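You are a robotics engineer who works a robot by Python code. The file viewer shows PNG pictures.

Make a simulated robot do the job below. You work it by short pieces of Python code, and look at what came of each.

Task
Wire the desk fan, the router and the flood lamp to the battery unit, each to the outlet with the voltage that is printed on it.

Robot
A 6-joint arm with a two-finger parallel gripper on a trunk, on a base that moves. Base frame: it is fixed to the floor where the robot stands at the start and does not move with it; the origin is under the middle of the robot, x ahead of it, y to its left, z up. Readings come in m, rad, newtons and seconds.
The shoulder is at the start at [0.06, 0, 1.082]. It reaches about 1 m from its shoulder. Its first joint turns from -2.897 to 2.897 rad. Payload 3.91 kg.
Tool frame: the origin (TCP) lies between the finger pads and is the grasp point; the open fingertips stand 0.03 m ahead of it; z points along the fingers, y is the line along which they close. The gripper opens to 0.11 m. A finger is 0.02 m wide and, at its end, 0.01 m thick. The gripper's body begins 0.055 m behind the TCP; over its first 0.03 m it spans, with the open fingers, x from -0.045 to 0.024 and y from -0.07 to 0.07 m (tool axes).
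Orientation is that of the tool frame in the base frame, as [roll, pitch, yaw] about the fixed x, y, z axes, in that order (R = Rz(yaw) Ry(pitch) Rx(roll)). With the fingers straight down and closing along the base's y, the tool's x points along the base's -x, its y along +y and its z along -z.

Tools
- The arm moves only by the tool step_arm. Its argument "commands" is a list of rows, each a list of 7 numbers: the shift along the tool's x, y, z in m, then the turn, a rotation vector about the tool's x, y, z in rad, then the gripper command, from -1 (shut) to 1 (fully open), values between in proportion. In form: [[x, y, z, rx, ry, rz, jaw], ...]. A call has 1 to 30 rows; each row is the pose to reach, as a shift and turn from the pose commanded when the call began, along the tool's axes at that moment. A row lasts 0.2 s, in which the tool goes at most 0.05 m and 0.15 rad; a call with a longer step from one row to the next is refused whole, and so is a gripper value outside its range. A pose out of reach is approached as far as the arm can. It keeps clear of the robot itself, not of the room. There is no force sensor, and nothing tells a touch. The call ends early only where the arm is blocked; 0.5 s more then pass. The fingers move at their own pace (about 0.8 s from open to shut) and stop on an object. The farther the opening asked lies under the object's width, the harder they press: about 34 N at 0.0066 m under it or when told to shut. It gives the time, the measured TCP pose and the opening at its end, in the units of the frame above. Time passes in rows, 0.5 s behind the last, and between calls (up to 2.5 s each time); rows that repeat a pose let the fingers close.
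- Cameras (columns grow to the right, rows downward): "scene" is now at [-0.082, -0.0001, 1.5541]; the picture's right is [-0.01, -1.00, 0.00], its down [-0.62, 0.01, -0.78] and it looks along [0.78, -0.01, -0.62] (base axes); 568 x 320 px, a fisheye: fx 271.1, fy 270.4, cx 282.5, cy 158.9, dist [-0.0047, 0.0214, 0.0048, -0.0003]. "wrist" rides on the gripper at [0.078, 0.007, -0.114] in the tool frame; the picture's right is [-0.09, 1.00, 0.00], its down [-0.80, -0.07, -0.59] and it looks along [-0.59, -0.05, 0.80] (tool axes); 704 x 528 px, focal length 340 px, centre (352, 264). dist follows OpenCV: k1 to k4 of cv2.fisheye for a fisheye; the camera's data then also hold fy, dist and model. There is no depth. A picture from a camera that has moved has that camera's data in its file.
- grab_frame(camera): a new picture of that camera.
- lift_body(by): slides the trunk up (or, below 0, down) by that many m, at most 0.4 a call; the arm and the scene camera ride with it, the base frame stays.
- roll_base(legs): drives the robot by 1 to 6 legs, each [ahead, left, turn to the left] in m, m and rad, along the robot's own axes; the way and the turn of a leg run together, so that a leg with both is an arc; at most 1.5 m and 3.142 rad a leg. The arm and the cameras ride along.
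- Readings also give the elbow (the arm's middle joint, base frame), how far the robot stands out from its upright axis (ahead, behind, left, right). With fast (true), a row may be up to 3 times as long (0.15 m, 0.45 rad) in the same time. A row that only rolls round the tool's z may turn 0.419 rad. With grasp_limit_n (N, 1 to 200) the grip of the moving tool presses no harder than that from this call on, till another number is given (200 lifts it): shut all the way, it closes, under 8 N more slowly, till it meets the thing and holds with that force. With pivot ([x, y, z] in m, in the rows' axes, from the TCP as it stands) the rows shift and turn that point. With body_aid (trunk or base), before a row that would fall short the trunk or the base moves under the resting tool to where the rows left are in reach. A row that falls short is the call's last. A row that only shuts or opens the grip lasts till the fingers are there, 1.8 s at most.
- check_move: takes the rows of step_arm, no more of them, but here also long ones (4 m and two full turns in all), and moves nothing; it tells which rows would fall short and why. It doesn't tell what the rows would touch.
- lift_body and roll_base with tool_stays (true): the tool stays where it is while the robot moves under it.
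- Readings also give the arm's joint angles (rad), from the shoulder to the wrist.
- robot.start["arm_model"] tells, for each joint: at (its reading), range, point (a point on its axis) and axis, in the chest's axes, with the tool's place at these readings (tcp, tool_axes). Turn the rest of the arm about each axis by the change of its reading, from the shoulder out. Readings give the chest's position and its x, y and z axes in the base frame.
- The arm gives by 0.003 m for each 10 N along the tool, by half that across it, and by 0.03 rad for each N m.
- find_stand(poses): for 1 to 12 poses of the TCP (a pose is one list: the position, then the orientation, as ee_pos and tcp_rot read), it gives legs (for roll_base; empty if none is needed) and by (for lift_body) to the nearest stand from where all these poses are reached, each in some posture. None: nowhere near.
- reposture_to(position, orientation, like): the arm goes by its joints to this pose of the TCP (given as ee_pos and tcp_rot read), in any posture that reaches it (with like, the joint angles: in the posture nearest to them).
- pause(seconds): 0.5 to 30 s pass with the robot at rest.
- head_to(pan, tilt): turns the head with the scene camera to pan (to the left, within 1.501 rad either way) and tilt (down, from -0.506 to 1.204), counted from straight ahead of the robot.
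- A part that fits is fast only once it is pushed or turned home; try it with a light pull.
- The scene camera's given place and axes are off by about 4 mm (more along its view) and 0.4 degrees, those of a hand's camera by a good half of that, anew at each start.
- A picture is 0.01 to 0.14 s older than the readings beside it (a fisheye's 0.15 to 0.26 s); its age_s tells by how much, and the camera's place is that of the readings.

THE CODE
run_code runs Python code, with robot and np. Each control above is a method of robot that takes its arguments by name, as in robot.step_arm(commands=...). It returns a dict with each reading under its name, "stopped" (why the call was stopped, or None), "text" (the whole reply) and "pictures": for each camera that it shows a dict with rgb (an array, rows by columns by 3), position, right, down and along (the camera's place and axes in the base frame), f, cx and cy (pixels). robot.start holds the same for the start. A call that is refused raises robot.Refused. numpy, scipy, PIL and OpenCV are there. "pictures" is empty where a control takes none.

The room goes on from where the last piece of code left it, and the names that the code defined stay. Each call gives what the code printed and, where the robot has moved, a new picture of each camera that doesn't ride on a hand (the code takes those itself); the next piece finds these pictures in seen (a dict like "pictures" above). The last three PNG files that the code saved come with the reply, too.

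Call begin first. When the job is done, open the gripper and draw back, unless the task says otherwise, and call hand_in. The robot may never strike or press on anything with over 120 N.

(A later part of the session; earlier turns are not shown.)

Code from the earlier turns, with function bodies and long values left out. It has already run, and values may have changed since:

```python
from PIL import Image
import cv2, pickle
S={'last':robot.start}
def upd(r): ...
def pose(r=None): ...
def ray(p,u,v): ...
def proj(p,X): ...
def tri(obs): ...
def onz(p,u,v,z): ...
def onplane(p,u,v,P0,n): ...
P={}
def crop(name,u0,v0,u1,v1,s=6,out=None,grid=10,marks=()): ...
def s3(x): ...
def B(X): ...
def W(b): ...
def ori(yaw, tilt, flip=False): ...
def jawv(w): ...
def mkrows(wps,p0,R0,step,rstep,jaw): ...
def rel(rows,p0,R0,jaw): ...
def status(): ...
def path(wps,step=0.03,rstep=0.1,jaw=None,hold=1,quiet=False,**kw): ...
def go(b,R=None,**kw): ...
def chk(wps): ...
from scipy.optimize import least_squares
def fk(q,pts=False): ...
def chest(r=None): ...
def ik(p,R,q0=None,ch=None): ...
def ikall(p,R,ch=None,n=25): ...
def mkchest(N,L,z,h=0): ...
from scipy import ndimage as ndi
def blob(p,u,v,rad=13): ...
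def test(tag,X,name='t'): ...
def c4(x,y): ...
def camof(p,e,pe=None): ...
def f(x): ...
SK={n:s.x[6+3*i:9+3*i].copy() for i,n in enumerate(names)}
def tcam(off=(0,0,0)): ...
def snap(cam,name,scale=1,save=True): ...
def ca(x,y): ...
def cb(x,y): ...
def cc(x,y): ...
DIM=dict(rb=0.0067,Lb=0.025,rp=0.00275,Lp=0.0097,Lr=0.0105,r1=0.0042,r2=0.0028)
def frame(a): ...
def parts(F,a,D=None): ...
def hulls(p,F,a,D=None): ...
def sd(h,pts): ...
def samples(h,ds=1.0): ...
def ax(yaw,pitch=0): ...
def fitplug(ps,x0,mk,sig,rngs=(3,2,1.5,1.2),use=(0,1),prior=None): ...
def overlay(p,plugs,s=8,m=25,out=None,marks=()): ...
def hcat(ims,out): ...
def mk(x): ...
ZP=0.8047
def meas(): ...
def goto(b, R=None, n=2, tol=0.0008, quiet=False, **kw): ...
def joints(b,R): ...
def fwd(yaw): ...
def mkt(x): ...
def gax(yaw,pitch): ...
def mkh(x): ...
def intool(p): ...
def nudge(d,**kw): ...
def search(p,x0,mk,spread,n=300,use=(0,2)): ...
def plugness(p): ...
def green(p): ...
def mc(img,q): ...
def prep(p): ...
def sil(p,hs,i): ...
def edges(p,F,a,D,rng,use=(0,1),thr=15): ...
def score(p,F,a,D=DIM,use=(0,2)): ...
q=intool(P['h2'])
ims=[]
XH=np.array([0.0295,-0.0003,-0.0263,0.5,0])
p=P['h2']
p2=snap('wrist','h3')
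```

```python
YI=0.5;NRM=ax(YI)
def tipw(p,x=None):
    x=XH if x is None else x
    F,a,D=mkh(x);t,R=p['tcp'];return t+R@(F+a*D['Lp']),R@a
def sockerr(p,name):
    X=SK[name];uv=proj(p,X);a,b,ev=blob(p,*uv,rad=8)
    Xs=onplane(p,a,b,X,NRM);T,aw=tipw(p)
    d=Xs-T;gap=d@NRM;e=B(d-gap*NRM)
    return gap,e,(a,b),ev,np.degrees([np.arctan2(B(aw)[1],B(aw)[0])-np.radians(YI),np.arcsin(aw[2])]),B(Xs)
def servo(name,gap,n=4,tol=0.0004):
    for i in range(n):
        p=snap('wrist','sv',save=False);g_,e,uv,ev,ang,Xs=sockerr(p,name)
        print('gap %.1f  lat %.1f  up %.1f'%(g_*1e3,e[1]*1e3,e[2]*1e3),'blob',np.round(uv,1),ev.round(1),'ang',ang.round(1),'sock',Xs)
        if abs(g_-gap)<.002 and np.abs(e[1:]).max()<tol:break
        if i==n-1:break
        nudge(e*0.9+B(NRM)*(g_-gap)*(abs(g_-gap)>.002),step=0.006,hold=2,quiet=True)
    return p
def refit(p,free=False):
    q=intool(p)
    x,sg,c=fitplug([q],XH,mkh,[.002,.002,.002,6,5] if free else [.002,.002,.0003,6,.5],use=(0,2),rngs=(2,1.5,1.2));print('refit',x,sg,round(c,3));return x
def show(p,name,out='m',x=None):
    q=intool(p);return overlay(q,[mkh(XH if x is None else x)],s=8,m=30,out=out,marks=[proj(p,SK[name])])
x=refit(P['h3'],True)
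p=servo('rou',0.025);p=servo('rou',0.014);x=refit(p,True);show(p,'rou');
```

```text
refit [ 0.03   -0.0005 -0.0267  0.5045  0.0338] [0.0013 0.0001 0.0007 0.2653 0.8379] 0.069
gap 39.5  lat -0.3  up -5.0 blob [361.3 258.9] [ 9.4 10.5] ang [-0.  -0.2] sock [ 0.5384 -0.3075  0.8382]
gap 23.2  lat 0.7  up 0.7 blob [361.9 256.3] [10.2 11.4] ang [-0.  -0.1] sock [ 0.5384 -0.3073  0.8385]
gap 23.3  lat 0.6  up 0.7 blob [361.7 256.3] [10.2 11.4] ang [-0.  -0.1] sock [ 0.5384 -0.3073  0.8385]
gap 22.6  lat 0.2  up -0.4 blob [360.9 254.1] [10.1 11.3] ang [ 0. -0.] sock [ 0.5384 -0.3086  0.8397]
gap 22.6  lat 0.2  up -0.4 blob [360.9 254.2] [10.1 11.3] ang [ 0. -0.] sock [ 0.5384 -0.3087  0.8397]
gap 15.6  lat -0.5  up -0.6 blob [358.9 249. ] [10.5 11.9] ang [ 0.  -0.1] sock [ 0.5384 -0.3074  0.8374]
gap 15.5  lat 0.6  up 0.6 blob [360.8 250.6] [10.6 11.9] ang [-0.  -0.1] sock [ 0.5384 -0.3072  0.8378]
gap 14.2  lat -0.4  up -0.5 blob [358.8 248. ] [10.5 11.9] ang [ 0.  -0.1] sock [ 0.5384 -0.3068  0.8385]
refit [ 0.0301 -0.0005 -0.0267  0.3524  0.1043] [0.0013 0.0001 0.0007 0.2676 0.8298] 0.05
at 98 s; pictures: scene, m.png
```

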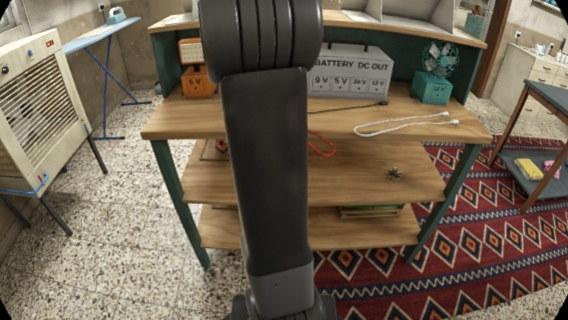

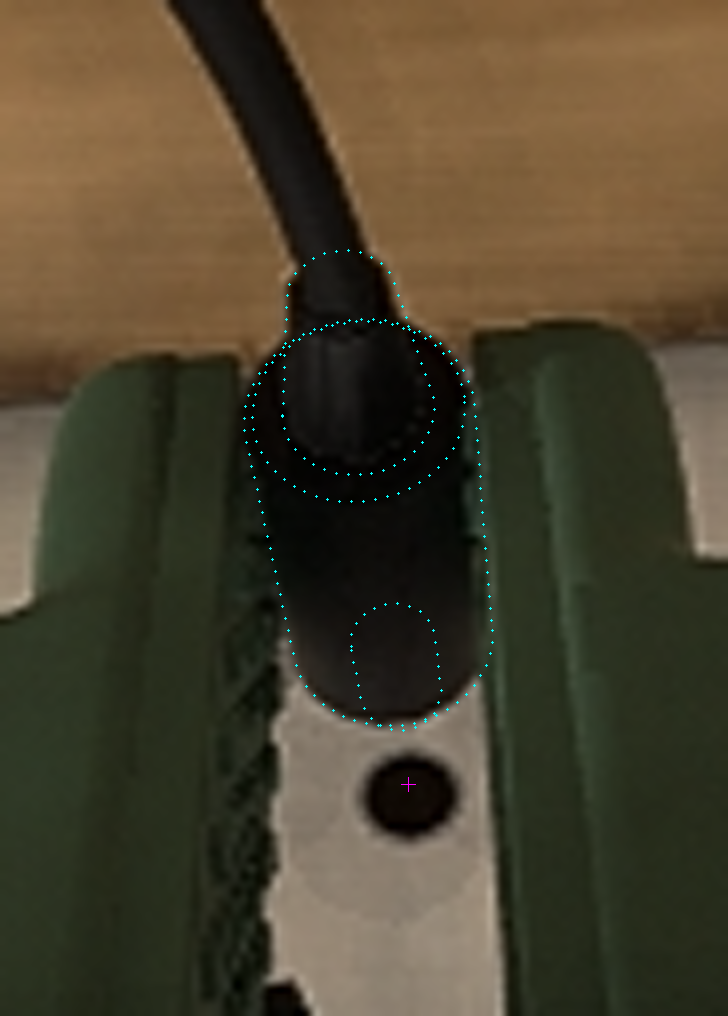

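```python
LAT=np.cross([0,0,1.],NRM);UP=np.array([0,0,1.])
FACE=dict(rou=(-.06,.06),lamp=(-.05,.05),fan=(-.055,.055),b9=(-.16,.04),b5=(-.14,.10),b12=(-.04,.16))
def hp(p):
    if 'hp' not in p:
        g=np.log(p['rgb'].astype(float).mean(2)+15);p['hp']=cv2.GaussianBlur(g,(0,0),1.0)-cv2.GaussianBlur(g,(0,0),3.5)
        m=np.zeros((528,704),np.uint8)
        cv2.fillPoly(m,[np.array([[0,528],[0,390],[55,375],[105,305],[275,290],[285,222],[308,220],[311,188],[335,165],[368,165],[396,184],[399,212],[412,214],[428,283],[605,272],[660,340],[704,380],[704,528]])],1)
        p['ok']=(cv2.dilate(m,np.ones((13,13)))==0).astype(float)
    return p['hp']
def setref(p,name):
    X=SK[name];a,b,ev=blob(p,*proj(p,X),rad=8);Xs=onplane(p,a,b,X,NRM)
    l,z=np.meshgrid(np.arange(FACE[name][0],FACE[name][1],.0007),np.arange(-.041,.05,.0007))
    Q=Xs+l.reshape(-1,1)*LAT+z.reshape(-1,1)*UP;uv=proj(p,Q);h=hp(p)
    v=mc(h,uv);ok=(mc(p['ok'],uv)>.9)&(uv[:,0]>3)&(uv[:,0]<700)&(np.abs(v)>.02)
    S['ref']=(Xs,Q[ok],v[ok]);return ok.sum()
def track(p):
    Xs,Q,v=S['ref'];h=hp(p);ok=mc(p['ok'],proj(p,Q))>.9;Q=Q[ok];v=v[ok]
    M=np.stack([NRM,LAT,UP],1)
    f=lambda d:np.r_[(mc(h,proj(p,Q+M@d[:3]*.001))-v)/.05*.25,d[0]/.8]
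    best=min((least_squares(f,[0,a,b],loss='soft_l1',f_scale=.25,diff_step=None) for a in(-1,1) for b in (-1,1)),key=lambda s:s.cost)
    return Xs+M@best.x*.001,best.x,best.cost/len(v)
def state(name,free=False,tag=''):
    p=snap('wrist','sv',save=False);Xs,d,c=track(p);T,aw=tipw(p);e=Xs-T
    x,sg,c2=fitplug([intool(p)],XH,mkh,[.003,.002,.0005,6,3],use=(0,2),rngs=(2.5,1.5,1.2))
    cg=(S['ref'][0]-(S['cmd'][0]+S['cmd'][1]@(mkh(XH)[0]+mkh(XH)[1]*DIM['Lp'])))@NRM
    print(tag,'cmdgap %.1f gap %.1f lat %.1f up %.1f'%(cg*1e3,e@NRM*1e3,e@LAT*1e3,e[2]*1e3),'trk',d.round(1),round(c,3),'| plug',(x[:3]*1e3).round(1),x[3:].round(1),'pitch %.1f'%np.degrees(np.arcsin(aw[2])),S['last']['grip_width'])
    return p,np.array([e@NRM,e@LAT,e[2]])
def adv(d,lat=0,up=0,step=0.002,hold=1):nudge(B(NRM*d+LAT*lat+UP*up),step=step,hold=hold,quiet=True)
print(setref(P['sv'],'rou'))
p,e=state('rou')
adv(0.006);p,e=state('rou');im1=show(p,'rou',None)
adv(0.005,.6*e[1],.6*e[2]);p,e=state('rou');im2=show(p,'rou',None)
hcat([im1,im2],'m')
```

```text
2281
 cmdgap 16.3 gap 14.2 lat -0.4 up -0.5 trk [ 0.  0. -0.] 0.0 | plug [ 29.5  -0.5 -26.4] [ 0.4 -0.2] pitch -0.1 0.0114
 cmdgap 10.3 gap 8.4 lat 0.6 up 0.4 trk [ 0.3  0.1 -0.2] 0.007 | plug [ 29.5  -0.5 -26.5] [ 0.3 -0.3] pitch -0.1 0.0114
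 cmdgap 5.3 gap 4.3 lat -0.2 up -0.2 trk [-0.4 -1.1 -0.2] 0.008 | plug [ 29.3  -0.5 -26.5] [ 0.4 -0.6] pitch -0.1 0.0114
at 100 s; pictures: scene, m.png
```

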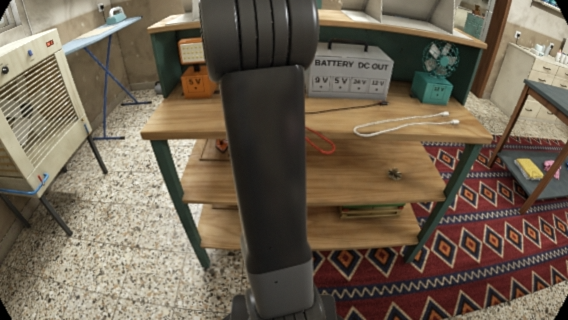

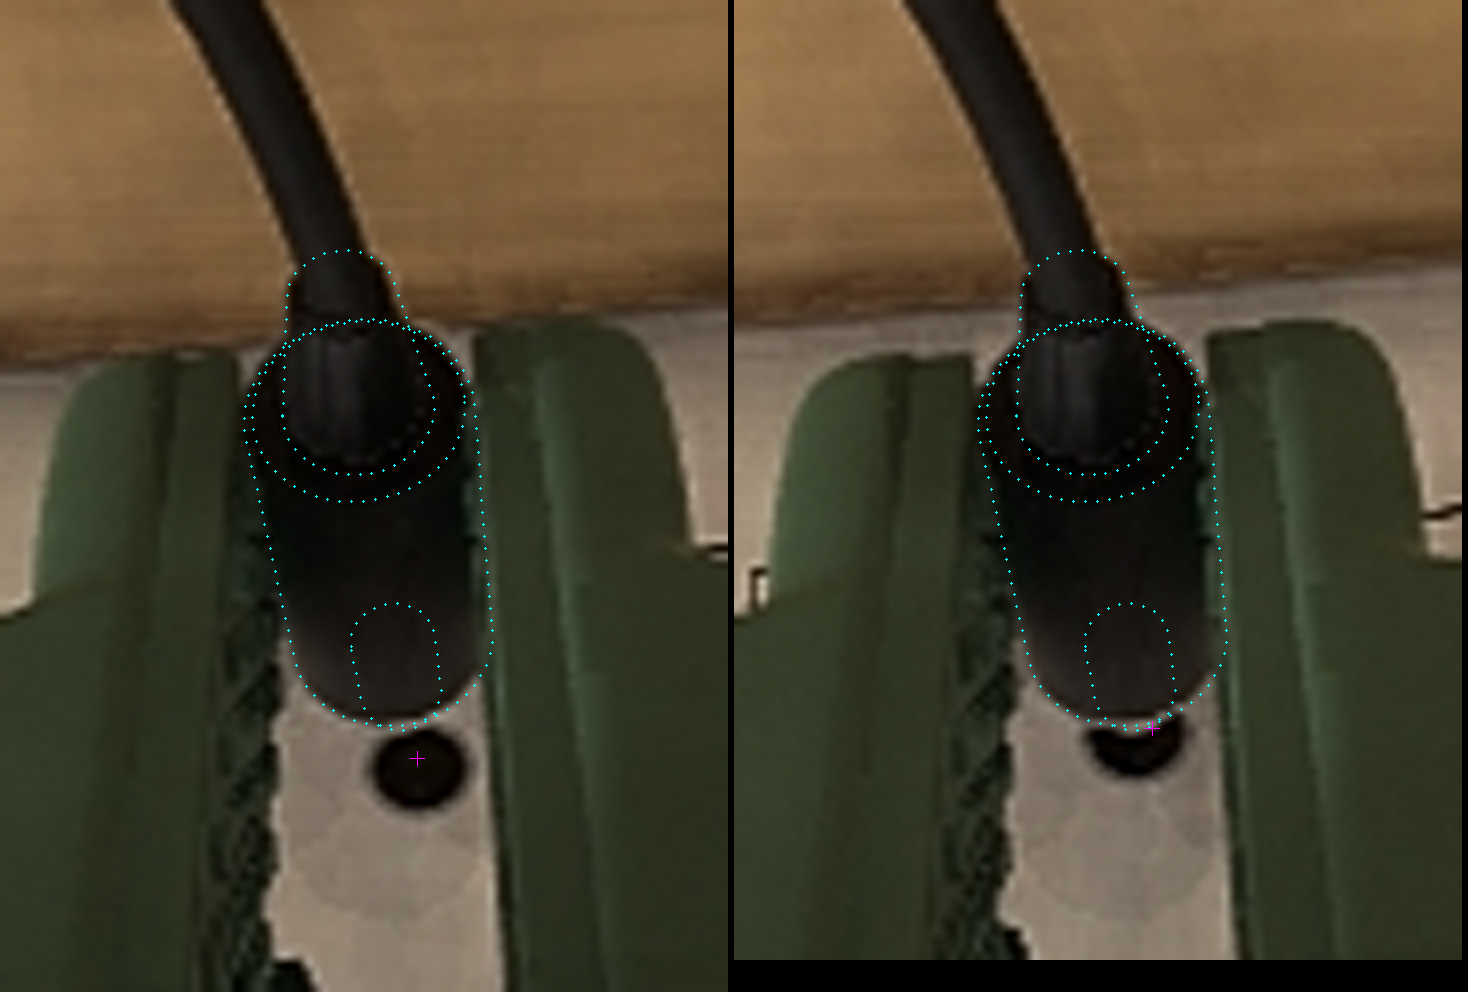

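```python
ims=[]
for d in (0.005,0.003,0.003):
    adv(d);p,e=state('rou');ims.append(show(p,'rou',None))
hcat(ims,'m')
```

```text
cmdgap 0.3 gap -0.8 lat -0.2 up 0.1 trk [-0.5  0.2 -0.6] 0.01 | plug [ 29.2  -0.5 -26.5] [ 0.2 -0.9] pitch -0.1 0.0114
 cmdgap -2.7 gap -2.3 lat -0.2 up 0.1 trk [ 0.1  0.8 -0.4] 0.011 | plug [ 29.2  -0.5 -26.5] [ 0.3 -0.8] pitch -0.3 0.0114
 cmdgap -5.7 gap -4.1 lat -0.2 up 0.0 trk [ 0.9 -1.   0. ] 0.012 | plug [ 29.3  -0.5 -26.5] [ 0.3 -0.6] pitch -0.6 0.0114
at 103 s; pictures: scene
```

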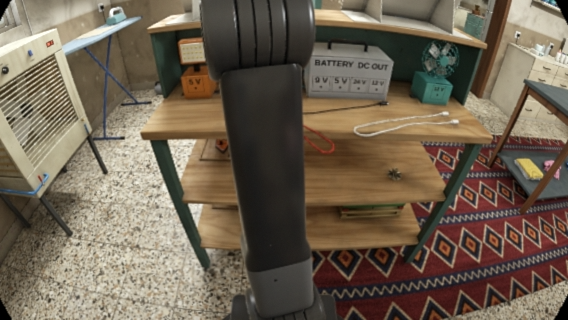

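```python
for d in (0.003,0.003,0.002):
    adv(d);p,e=state('rou')
show(p,'rou','i1');
```

```text
cmdgap -8.7 gap -7.4 lat -0.2 up -0.0 trk [0.3 0.4 0.3] 0.012 | plug [ 29.3  -0.5 -26.5] [ 0.4 -0.7] pitch -0.9 0.0114
 cmdgap -11.7 gap -9.7 lat -0.2 up -0.0 trk [ 0.3 -0.4  0.2] 0.015 | plug [ 29.3  -0.4 -26.5] [ 0.5 -0.6] pitch -0.9 0.0114
 cmdgap -13.7 gap -9.7 lat -0.2 up -0.1 trk [ 0.9 -0.1  0.1] 0.014 | plug [ 29.4  -0.4 -26.5] [ 0.5 -0.5] pitch -1.1 0.0114
at 105 s; pictures: scene, i1.png
```

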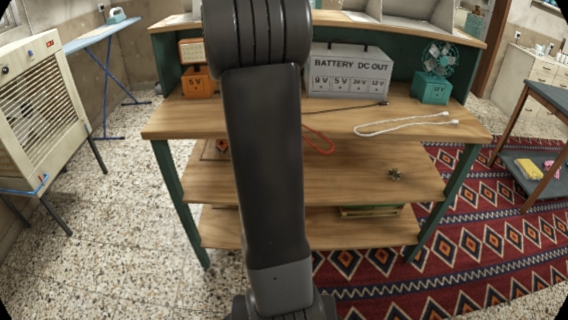

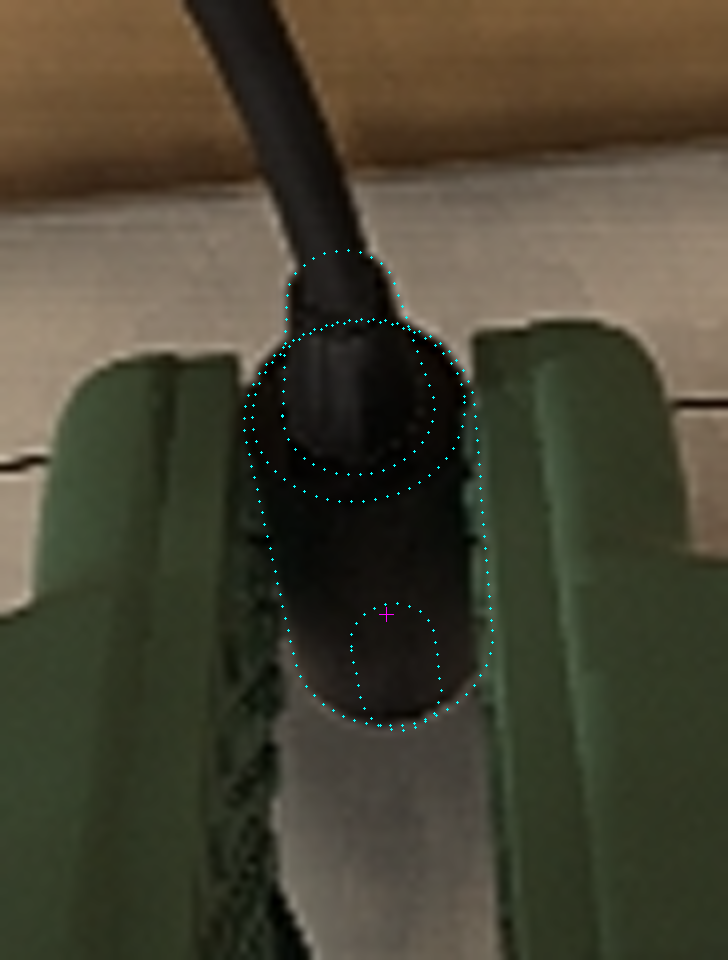

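```python
adv(0.0015);p,e=state('rou',tag='press')
adv(-0.0055);p,e=state('rou',tag='relax')
adv(-0.0015);p,e=state('rou',tag='pull')
adv(-0.001);p,e=state('rou',tag='pull')
```

```text
press cmdgap -15.2 gap -9.7 lat -0.2 up -0.0 trk [-0.3 -0.4 -0.8] 0.014 | plug [ 29.3  -0.5 -26.5] [ 0.4 -0.6] pitch -1.3 0.0114
relax cmdgap -9.7 gap -9.7 lat -0.2 up -0.1 trk [ 1.  -0.3  1.5] 0.014 | plug [ 29.3  -0.4 -26.5] [ 0.4 -0.7] pitch -0.4 0.0114
pull cmdgap -8.2 gap -9.7 lat -0.2 up -0.1 trk [ 0.8 -0.4 -1.4] 0.014 | plug [ 29.3  -0.5 -26.5] [ 0.3 -0.6] pitch -0.3 0.0114
pull cmdgap -7.2 gap -9.7 lat -0.2 up -0.1 trk [ 1.1 -0.8  0.2] 0.014 | plug [ 29.3  -0.5 -26.5] [ 0.3 -0.7] pitch -0.0 0.0114
at 108 s; pictures: scene
```

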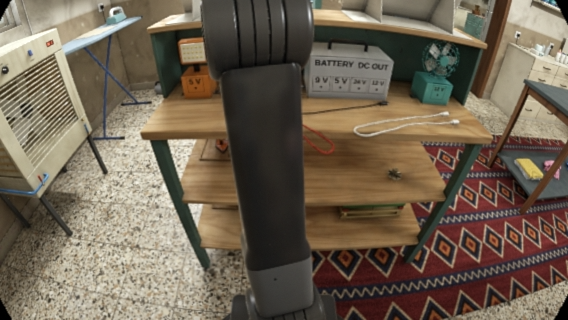

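```python
adv(0.005);p,e=state('rou',tag='press')
adv(-0.003)
nudge([0,0,0],jaw=jawv(0.03),hold=5,quiet=True)
nudge([-0.012,0,0.03],step=0.006,quiet=True)
snap('wrist','h1')
go([0.43,-0.36,0.98],ori(0,0),jaw=1)
snap('wrist','o1',2);
```

```text
press cmdgap -12.2 gap -9.7 lat -0.2 up -0.1 trk [-0.2  0.3 -1.3] 0.014 | plug [ 29.3  -0.4 -26.5] [ 0.5 -0.6] pitch -0.6 0.0114
TCP(b) [ 0.4293 -0.3607  0.9781] tilt 0.0 yaw 0.3 grip 0.1101 q [-0.148, 0.442, 0.0, 0.827, 0.005, 1.876, 0.154] stop None
  err mm [-0.7 -0.7 -1.9] rot [-0.0006  0.     -0.0046]
at 114 s; pictures: scene, h1.png, o1.png
```

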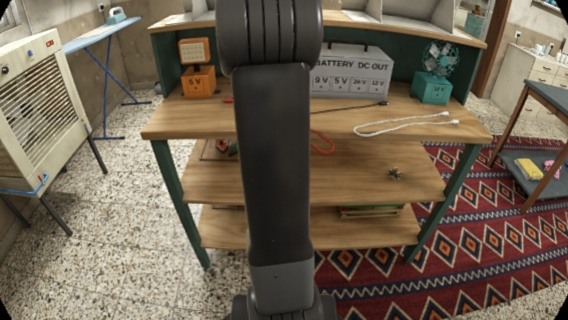

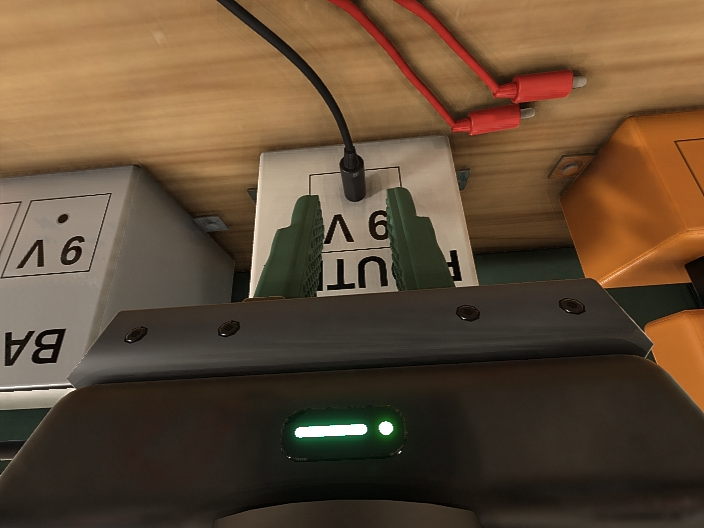

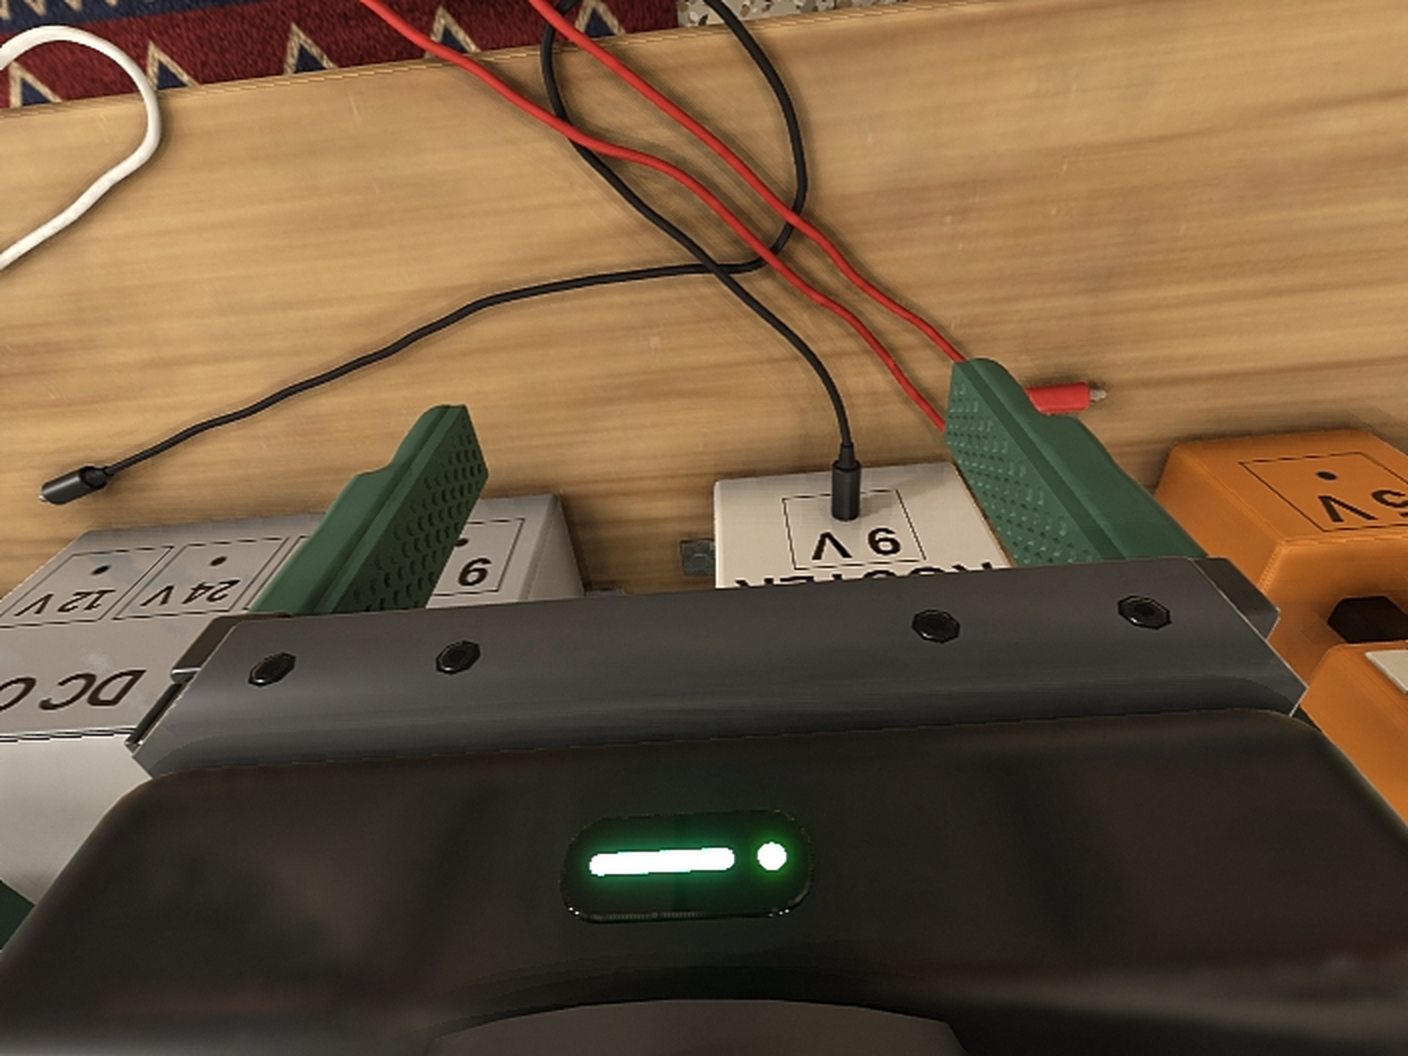

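```python
p=P['o1']
for n,(u,v) in dict(a0=(965,358),a1=(915,317),a2=(850,275),a3=(800,220),b0=(940,425),b1=(860,330),b2=(780,268)).items():print(n,B(onz(p,u/2,v/2,0.8005)))
joints([0.45,-0.28,0.83],ori(45,20))
go([0.44,-0.29,0.90],ori(45,20),jaw=jawv(0.06))
snap('wrist','o2',2);
```

```text
a0 [ 0.4856 -0.2481  0.8005]
a1 [ 0.4646 -0.2725  0.8005]
a2 [ 0.4441 -0.3014  0.8005]
a3 [ 0.4207 -0.3223  0.8005]
b0 [ 0.519  -0.2553  0.8005]
b1 [ 0.4684 -0.2961  0.8005]
b2 [ 0.4387 -0.3307  0.8005]
q [-0.22  0.4   0.    1.3   0.2   1.15 -0.61] e 0.0000 elbow [ 0.045 -0.347  1.129] wrist [ 0.4   -0.33   1.023] j6 hub [ 0.4   -0.33   1.023]
TCP(b) [ 0.4425 -0.2903  0.8979] tilt 20.1 yaw 44.7 grip 0.0604 q [-0.206, 0.342, 0.0, 1.183, 0.194, 1.321, -0.588] stop None
  err mm [ 2.5 -0.3 -2.1] rot [ 0.0049 -0.0009  0.0036]
at 116 s; pictures: scene, o2.png
```

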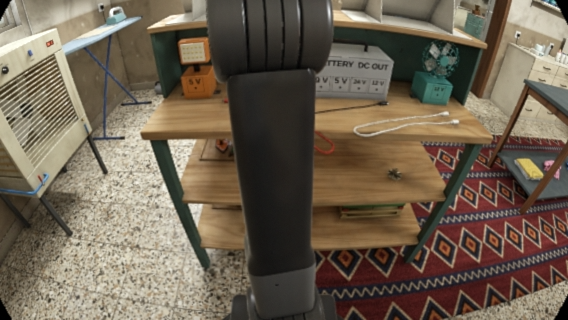

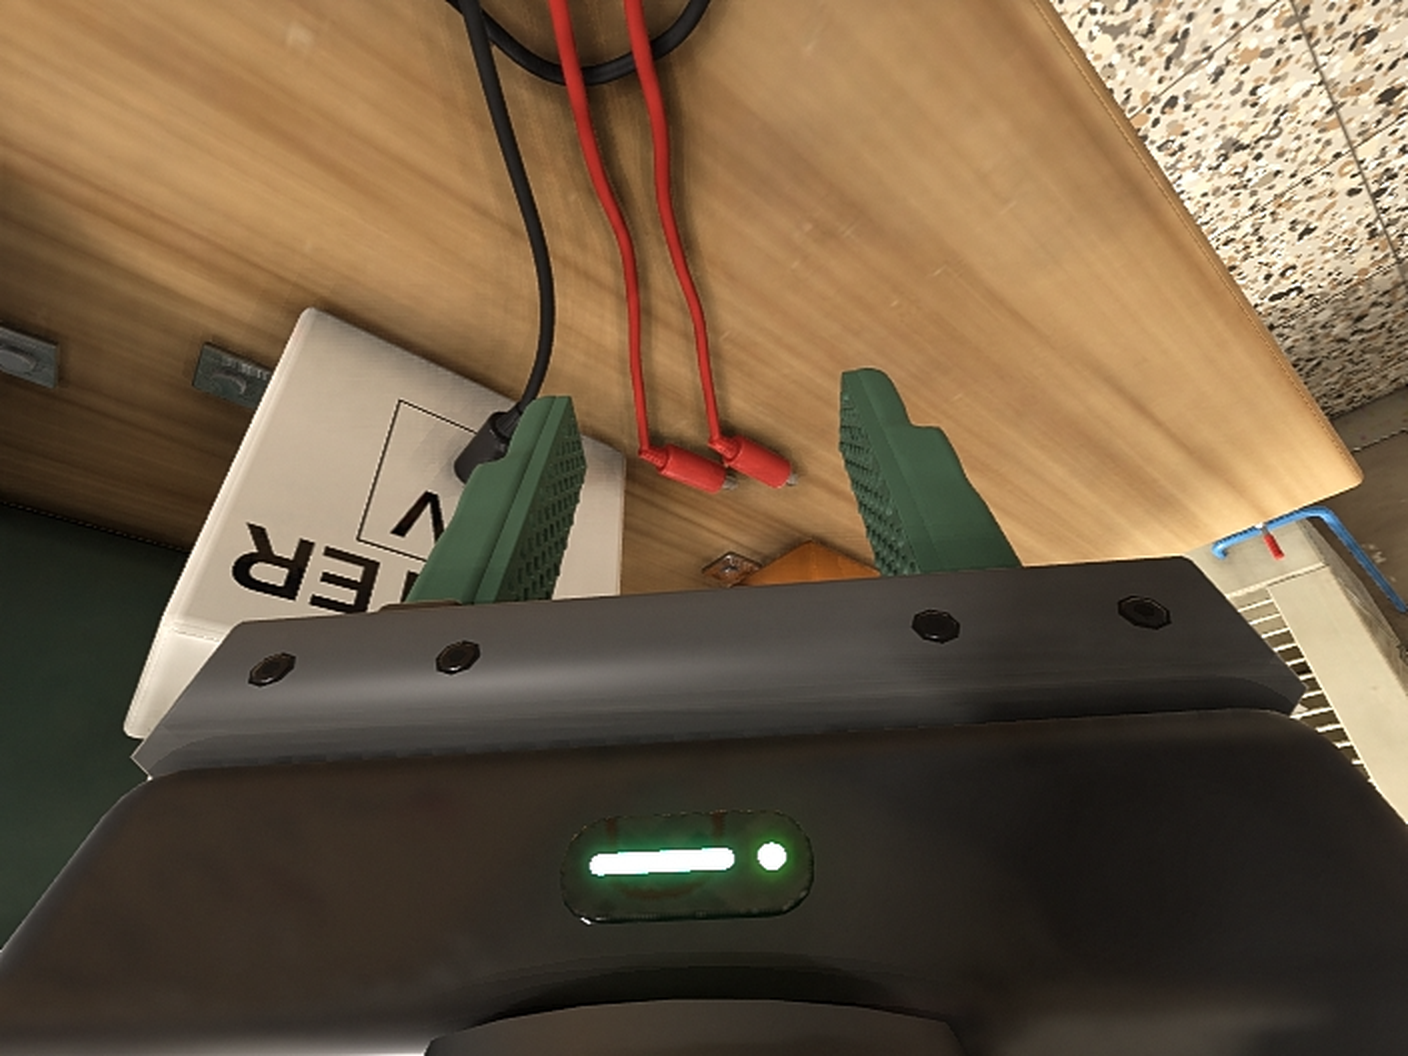

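```python
def redmap(p):
    im=p['rgb'].astype(float);m=(im[...,0]>2.2*im[...,1])&(im[...,0]>70)&(im[...,2]>0.6*im[...,1]);return ndi.distance_transform_edt(m)-ndi.distance_transform_edt(~m)
RM={k:redmap(P[k]) for k in ('o2','o1','h3','h1')}
for nm,u0 in (('r1',lambda v:np.interp(v,[0,50,100,150,215],[315,326,332,348,357])),('r2',lambda v:np.interp(v,[0,50,100,150,220],[279,290,306,317,321]))):
  for v in range(60,220,20):
    u=int(u0(v));row=np.maximum(RM['o2'][v,u-8:u+9],0);uc=u-8+(row*np.arange(17)).sum()/row.sum()
    zs=np.arange(.798,.815,.0005);Xs=np.array([onz(P['o2'],uc,v,z) for z in zs])
    sc=sum(mc(RM[k],proj(P[k],Xs)) for k in ('h3','h1'))
    print(nm,v,B(Xs[sc.argmax()]),sc.max().round(1))
```

```text
r1 60 [ 0.4293 -0.3148  0.8005] -28.2
r1 80 [ 0.4361 -0.3083  0.8015] -5.1
r1 100 [ 0.4436 -0.3022  0.8035] 7.9
r1 120 [ 0.4456 -0.2974  0.8145] -11.7
r1 140 [ 0.4627 -0.2794  0.798 ] 1.5
r1 160 [ 0.4722 -0.2667  0.798 ] 0.3
r1 180 [ 0.4841 -0.2538  0.798 ] -2.2
r1 200 [ 0.4978 -0.2394  0.798 ] -6.4
r2 60 [ 0.4422 -0.3286  0.798 ] -55.1
r2 80 [ 0.4491 -0.3213  0.798 ] -30.3
r2 100 [ 0.4561 -0.3124  0.798 ] -7.2
r2 120 [ 0.4633 -0.3018  0.798 ] 8.2
r2 140 [ 0.4732 -0.2924  0.798 ] 7.1
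r2 160 [ 0.4852 -0.2828  0.798 ] 6.6
r2 180 [ 0.4991 -0.2726  0.798 ] 3.2
r2 200 [ 0.5143 -0.2601  0.798 ] 0.4
at 116 s; pictures: none, as the robot has not moved
```

```python
print('h3',B(onz(P['h3'],514,156,ZP)),B(onz(P['h3'],466,185,ZP)))
print('h1',B(onz(P['h1'],515,89,ZP)),B(onz(P['h1'],470,124,ZP)))
print('o2',B(onz(P['o2'],735/2,452/2,ZP)),B(onz(P['o2'],668/2,460/2,ZP)))
upd(robot.pause(seconds=2));snap('wrist','o3',save=False)
a=P['o2']['rgb'][:270,230:430];b=P['o3']['rgb'][:270,230:430]
Image.fromarray(np.hstack([a,b,np.abs(a.astype(int)-b).clip(0,255).astype(np.uint8)])).resize((1800,810)).save('d1.png')
```

```text
h3 [ 0.4909 -0.2195  0.8047] [ 0.514  -0.2401  0.8047]
h1 [ 0.5079 -0.2184  0.8047] [ 0.5295 -0.2365  0.8047]
o2 [ 0.5085 -0.2171  0.8047] [ 0.5288 -0.2349  0.8047]
at 118 s; pictures: scene, d1.png
```

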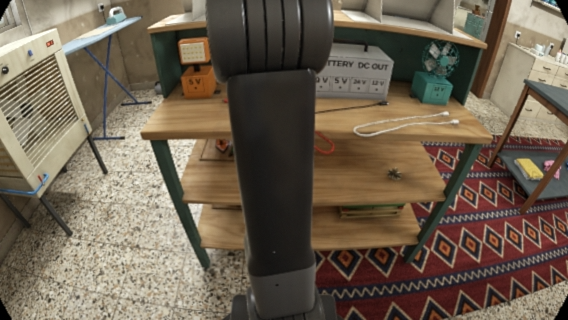

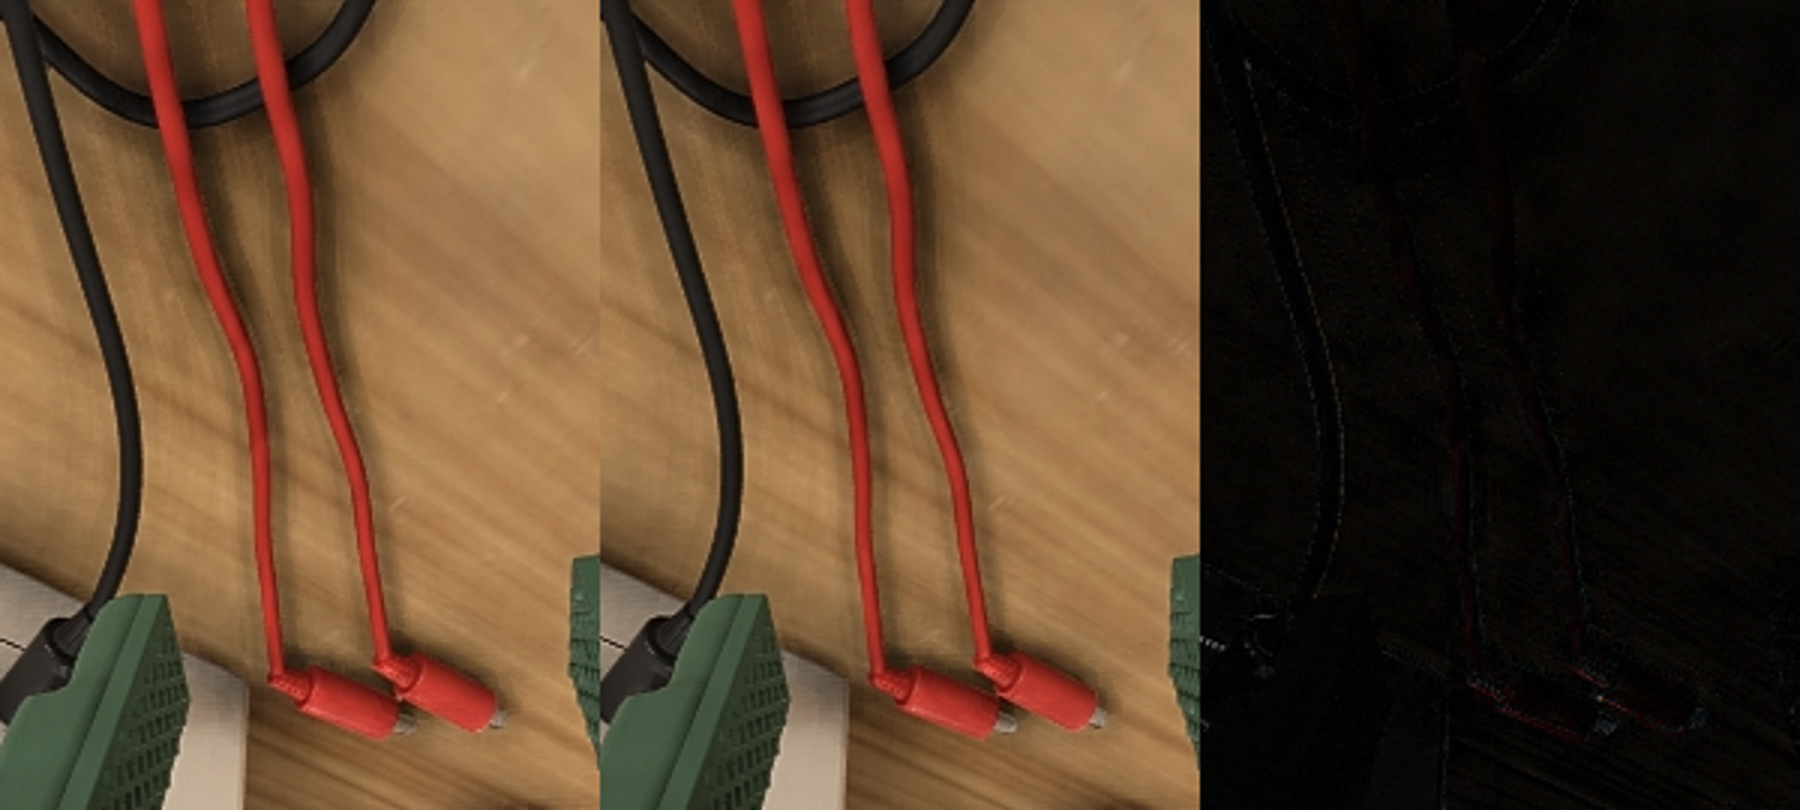

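```python
for nm,u0 in (('r1',lambda v:np.interp(v,[0,50,100,150,215],[315,326,332,348,357])),('r2',lambda v:np.interp(v,[0,50,100,150,220],[279,290,306,317,321]))):
  for v in range(80,220,15):
    u=int(u0(v));row=np.maximum(RM['o2'][v,u-8:u+9],0);uc=u-8+(row*np.arange(17)).sum()/row.sum()
    zs=np.arange(.798,.815,.0005);Xs=np.array([onz(P['o2'],uc,v,z) for z in zs])
    out=[]
    for k in ('o1','h1'):
        sc=mc(ndi.gaussian_filter(RM[k],1),proj(P[k],Xs));out+=[B(Xs[sc.argmax()]),sc.max().round(1)]
    print(nm,v,*out,B(onz(P['o2'],uc,v,.803)))
```

```text
r1 80 [ 0.4368 -0.3079  0.8   ] 1.3 [ 0.4376 -0.3072  0.798 ] -2.1 [ 0.4355 -0.3088  0.803 ]
r1 95 [ 0.4424 -0.3033  0.8015] 1.6 [ 0.4436 -0.3024  0.799 ] 6.9 [ 0.4417 -0.3038  0.803 ]
r1 110 [ 0.4422 -0.3017  0.814 ] 1.4 [ 0.4419 -0.3019  0.8145] 5.4 [ 0.4477 -0.2975  0.803 ]
r1 125 [ 0.4476 -0.2945  0.814 ] 1.3 [ 0.4473 -0.2947  0.8145] -10.9 [ 0.4535 -0.2899  0.803 ]
r1 140 [ 0.4547 -0.2859  0.812 ] 1.4 [ 0.4627 -0.2794  0.798 ] 4.3 [ 0.4599 -0.2817  0.803 ]
r1 155 [ 0.4679 -0.2709  0.8005] 1.3 [ 0.4694 -0.2695  0.798 ] 4.6 [ 0.4663 -0.2722  0.803 ]
r1 170 [ 0.4767 -0.261   0.7995] 1.3 [ 0.4774 -0.2604  0.7985] 3.5 [ 0.4744 -0.263   0.803 ]
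r1 185 [ 0.4808 -0.2565  0.8075] 0.7 [ 0.4872 -0.2509  0.7985] 3.9 [ 0.484  -0.2537  0.803 ]
r1 200 [ 0.4852 -0.2508  0.8145] -7.7 [ 0.4959 -0.2411  0.8005] 3.8 [ 0.494  -0.2428  0.803 ]
r1 215 [ 0.5092 -0.2268  0.798 ] -12.9 [ 0.5046 -0.2309  0.8035] 3.9 [ 0.505  -0.2306  0.803 ]
r2 80 [ 0.4427 -0.3244  0.811 ] 1.6 [ 0.4491 -0.3213  0.798 ] -33.7 [ 0.4466 -0.3225  0.803 ]
r2 95 [ 0.4468 -0.3187  0.8125] 1.6 [ 0.4544 -0.3148  0.798 ] -14.7 [ 0.4517 -0.3161  0.803 ]
r2 110 [ 0.454  -0.3103  0.808 ] 1.4 [ 0.4595 -0.3071  0.798 ] 3.3 [ 0.4567 -0.3087  0.803 ]
r2 125 [ 0.4593 -0.303   0.8085] 1.0 [ 0.4654 -0.2992  0.798 ] 4.5 [ 0.4625 -0.301   0.803 ]
r2 140 [ 0.4657 -0.2971  0.81  ] 1.0 [ 0.4732 -0.2924  0.798 ] 3.8 [ 0.4701 -0.2944  0.803 ]
r2 155 [ 0.4728 -0.291   0.8115] 1.3 [ 0.4819 -0.2851  0.798 ] 3.1 [ 0.4785 -0.2873  0.803 ]
r2 170 [ 0.4855 -0.2823  0.807 ] 0.6 [ 0.4921 -0.278   0.798 ] 2.9 [ 0.4884 -0.2804  0.803 ]
r2 185 [ 0.4996 -0.2717  0.802 ] 1.5 [ 0.502  -0.2702  0.799 ] 2.8 [ 0.4988 -0.2723  0.803 ]
r2 200 [ 0.501  -0.269   0.8135] 1.2 [ 0.5126 -0.2612  0.8   ] 2.8 [ 0.51   -0.2629  0.803 ]
r2 215 [ 0.5119 -0.26    0.8145] 0.4 [ 0.5244 -0.2514  0.801 ] 2.6 [ 0.5225 -0.2527  0.803 ]
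at 118 s; pictures: none, as the robot has not moved
```

```python
g=np.array([0.4668,-0.2715,0.8305])-0.001*fwd(47)
go(g+[-0.005,-0.005,0.04],ori(47,25),jaw=jawv(0.016),quiet=True)
p=goto(g+[0,0,0.012],step=0.008)
p=goto(g+[0,0,0.001],step=0.004,n=1);P['h1']=p
crop('h1',260,100,460,300,4,'a1')
```

```text
at [ 0.4663 -0.2722  0.8413] err [ 0.2 -0.  -1.2] bias [ 2.5 -2.1 -1.3] grip 0.0157 q [-0.201, 0.407, 0.0, 1.262, 0.279, 1.126, -0.684]
at [ 0.466  -0.2715  0.8312] err [-0.1  0.8 -0.3] bias [ 2.4 -1.1 -1.3] grip 0.0156 q [-0.204, 0.412, 0.0, 1.285, 0.284, 1.096, -0.691]
at 123 s; pictures: scene, a1.png
```

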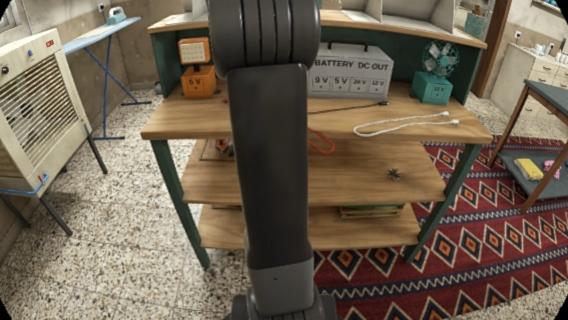

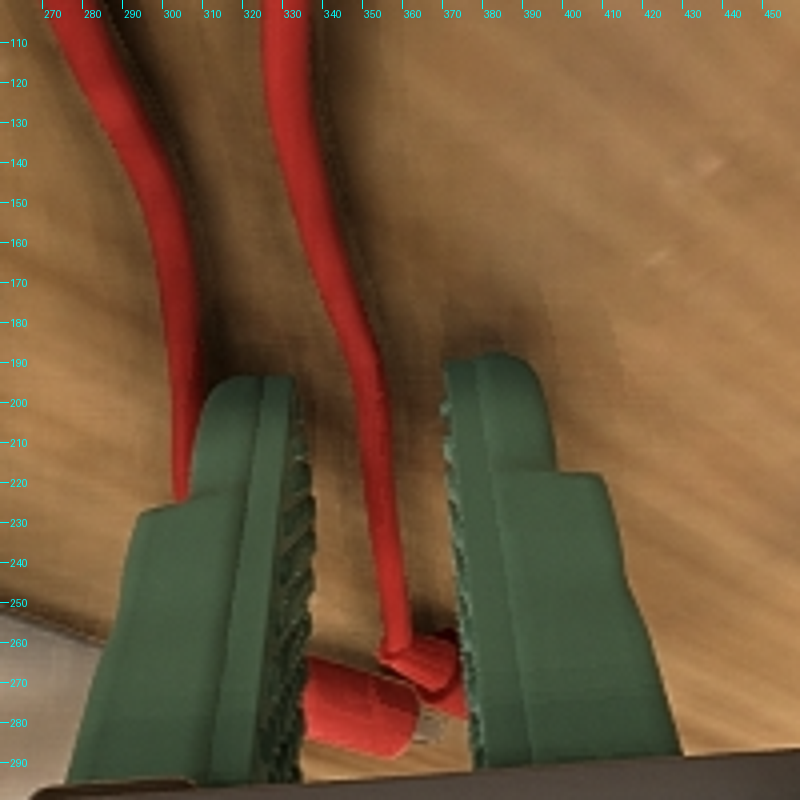

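```python
nudge([0,0,-0.0015],hold=1)
nudge([0,0,0],jaw=-1,hold=8,grasp_limit_n=12)
nudge([-0.006,0.008,0.015],step=0.004)
snap('wrist','h1',1.5);
```

```text
TCP(b) [ 0.4653 -0.2725  0.8321] tilt 25.4 yaw 47.1 grip 0.0154 q [-0.202, 0.412, 0.0, 1.285, 0.286, 1.096, -0.695] stop None
  err mm [ 1.6 -1.4  0.8] rot [-0.0017 -0.0077 -0.0003]
TCP(b) [ 0.4648 -0.2733  0.8311] tilt 25.0 yaw 47.3 grip 0.0031 q [-0.202, 0.412, 0.0, 1.283, 0.279, 1.1, -0.696] stop None
  err mm [ 1.1 -2.2 -0.2] rot [-0.0024 -0.0007 -0.0039]
TCP(b) [ 0.459  -0.2642  0.8458] tilt 24.9 yaw 47.1 grip 0.0031 q [-0.225, 0.389, 0.0, 1.274, 0.265, 1.124, -0.661] stop None
  err mm [ 1.3 -1.1 -0.5] rot [ 0.0012  0.0013 -0.003 ]
at 128 s; pictures: scene, h1.png
```

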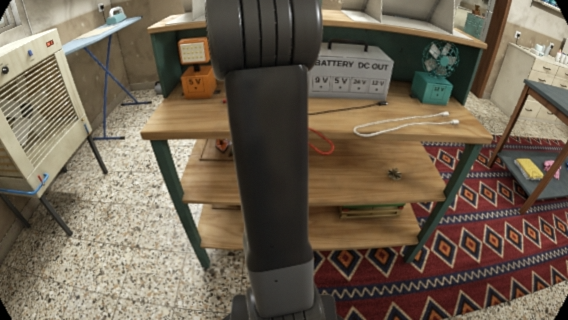

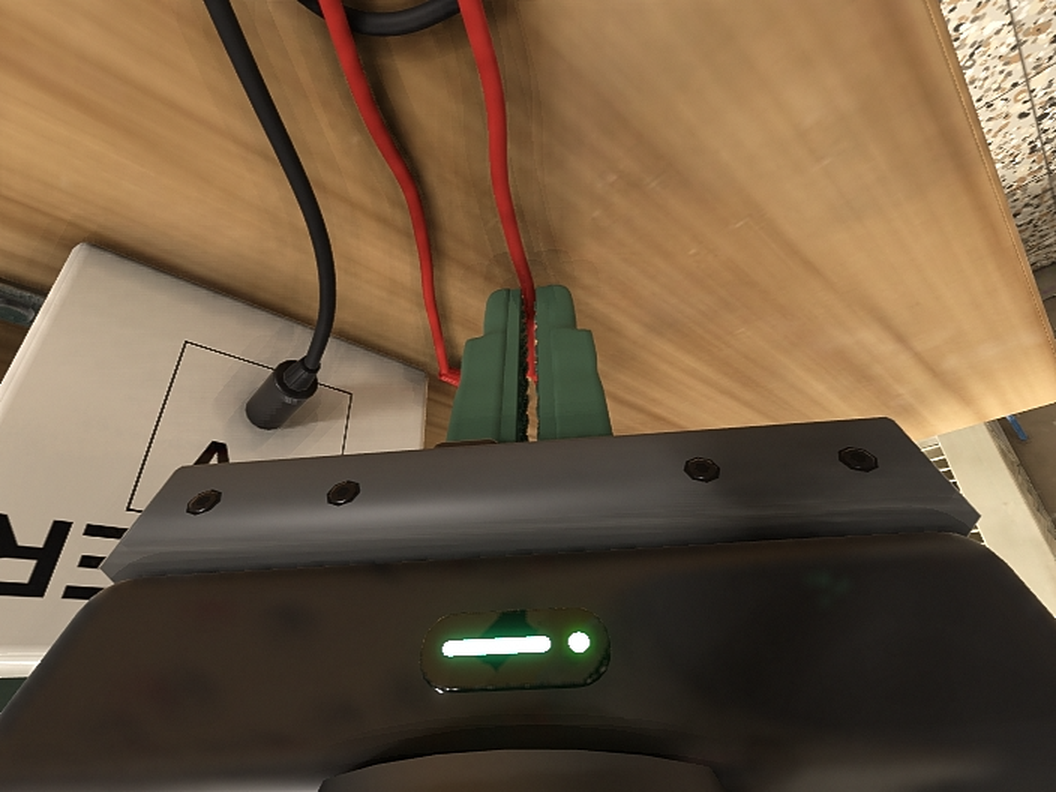

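```python
go([0.435,-0.215,0.846],ori(52,25),step=0.008)
snap('wrist','h1')
go([0.41,-0.17,0.842],ori(55,25),step=0.008)
snap('wrist','h2');
```

```text
TCP(b) [ 0.4361 -0.2166  0.8437] tilt 25.0 yaw 52.1 grip 0.0031 q [-0.323, 0.367, 0.0, 1.309, 0.271, 1.11, -0.651] stop None
  err mm [ 1.1 -1.6 -2.3] rot [-0.0052  0.0003  0.0009]
TCP(b) [ 0.4114 -0.1726  0.8417] tilt 25.3 yaw 54.8 grip 0.0031 q [-0.426, 0.344, 0.0, 1.351, 0.25, 1.073, -0.6] stop None
  err mm [ 1.4 -2.6 -0.3] rot [ 0.0036 -0.0057  0.0021]
at 132 s; pictures: scene, h1.png, h2.png
```

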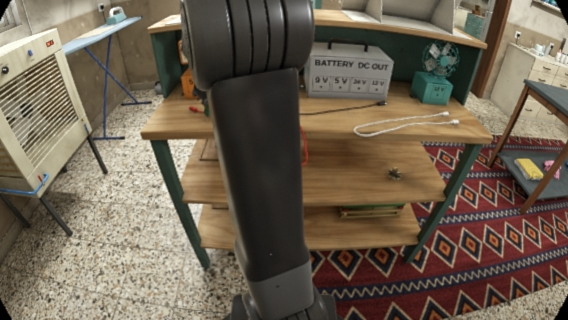

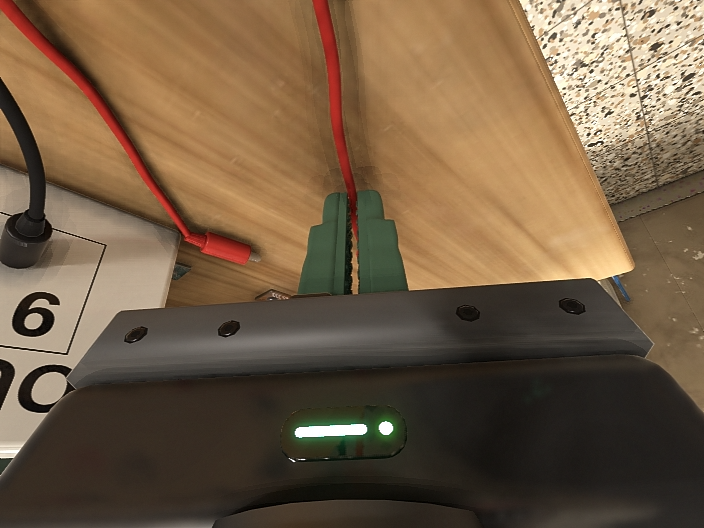

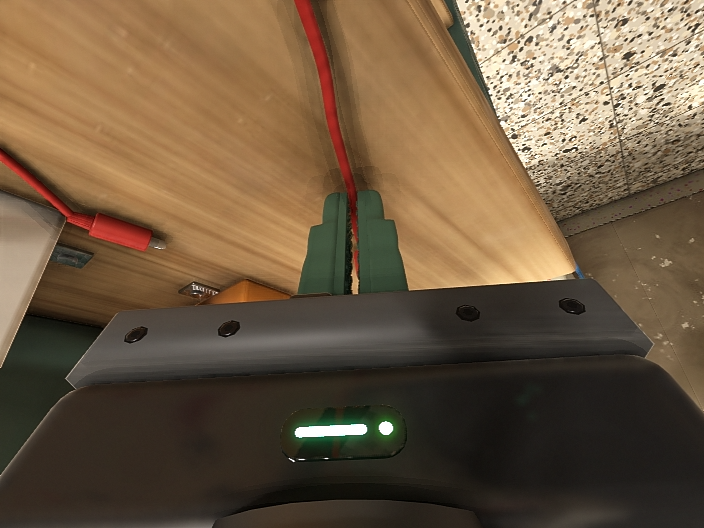

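```python
print([B(onz(P['h2'],u,v,0.806)) for u,v in ((303,0),(330,100),(95,226),(150,240))])
go([0.435,-0.13,0.838],ori(62,25),step=0.008)
snap('wrist','h2');snap('scene','s4',save=False);crop('s4',130,60,350,200,6,'a',grid=20)
print([B(onz(P['h2'],u,v,0.804)) for u,v in ((303,0),)])
```

```text
[array([ 0.3753, -0.2359,  0.806 ]), array([ 0.3901, -0.2095,  0.806 ]), array([ 0.53  , -0.2368,  0.806 ]), array([ 0.5237, -0.2124,  0.806 ])]
TCP(b) [ 0.4365 -0.1324  0.8366] tilt 25.1 yaw 62.1 grip 0.0031 q [-0.461, 0.443, 0.0, 1.223, 0.278, 1.122, -0.689] stop None
  err mm [ 1.5 -2.4 -1.4] rot [ 0.0025 -0.0017 -0.0023]
[array([ 0.4092, -0.2001,  0.804 ])]
at 134 s; pictures: scene, h2.png, a.png
```

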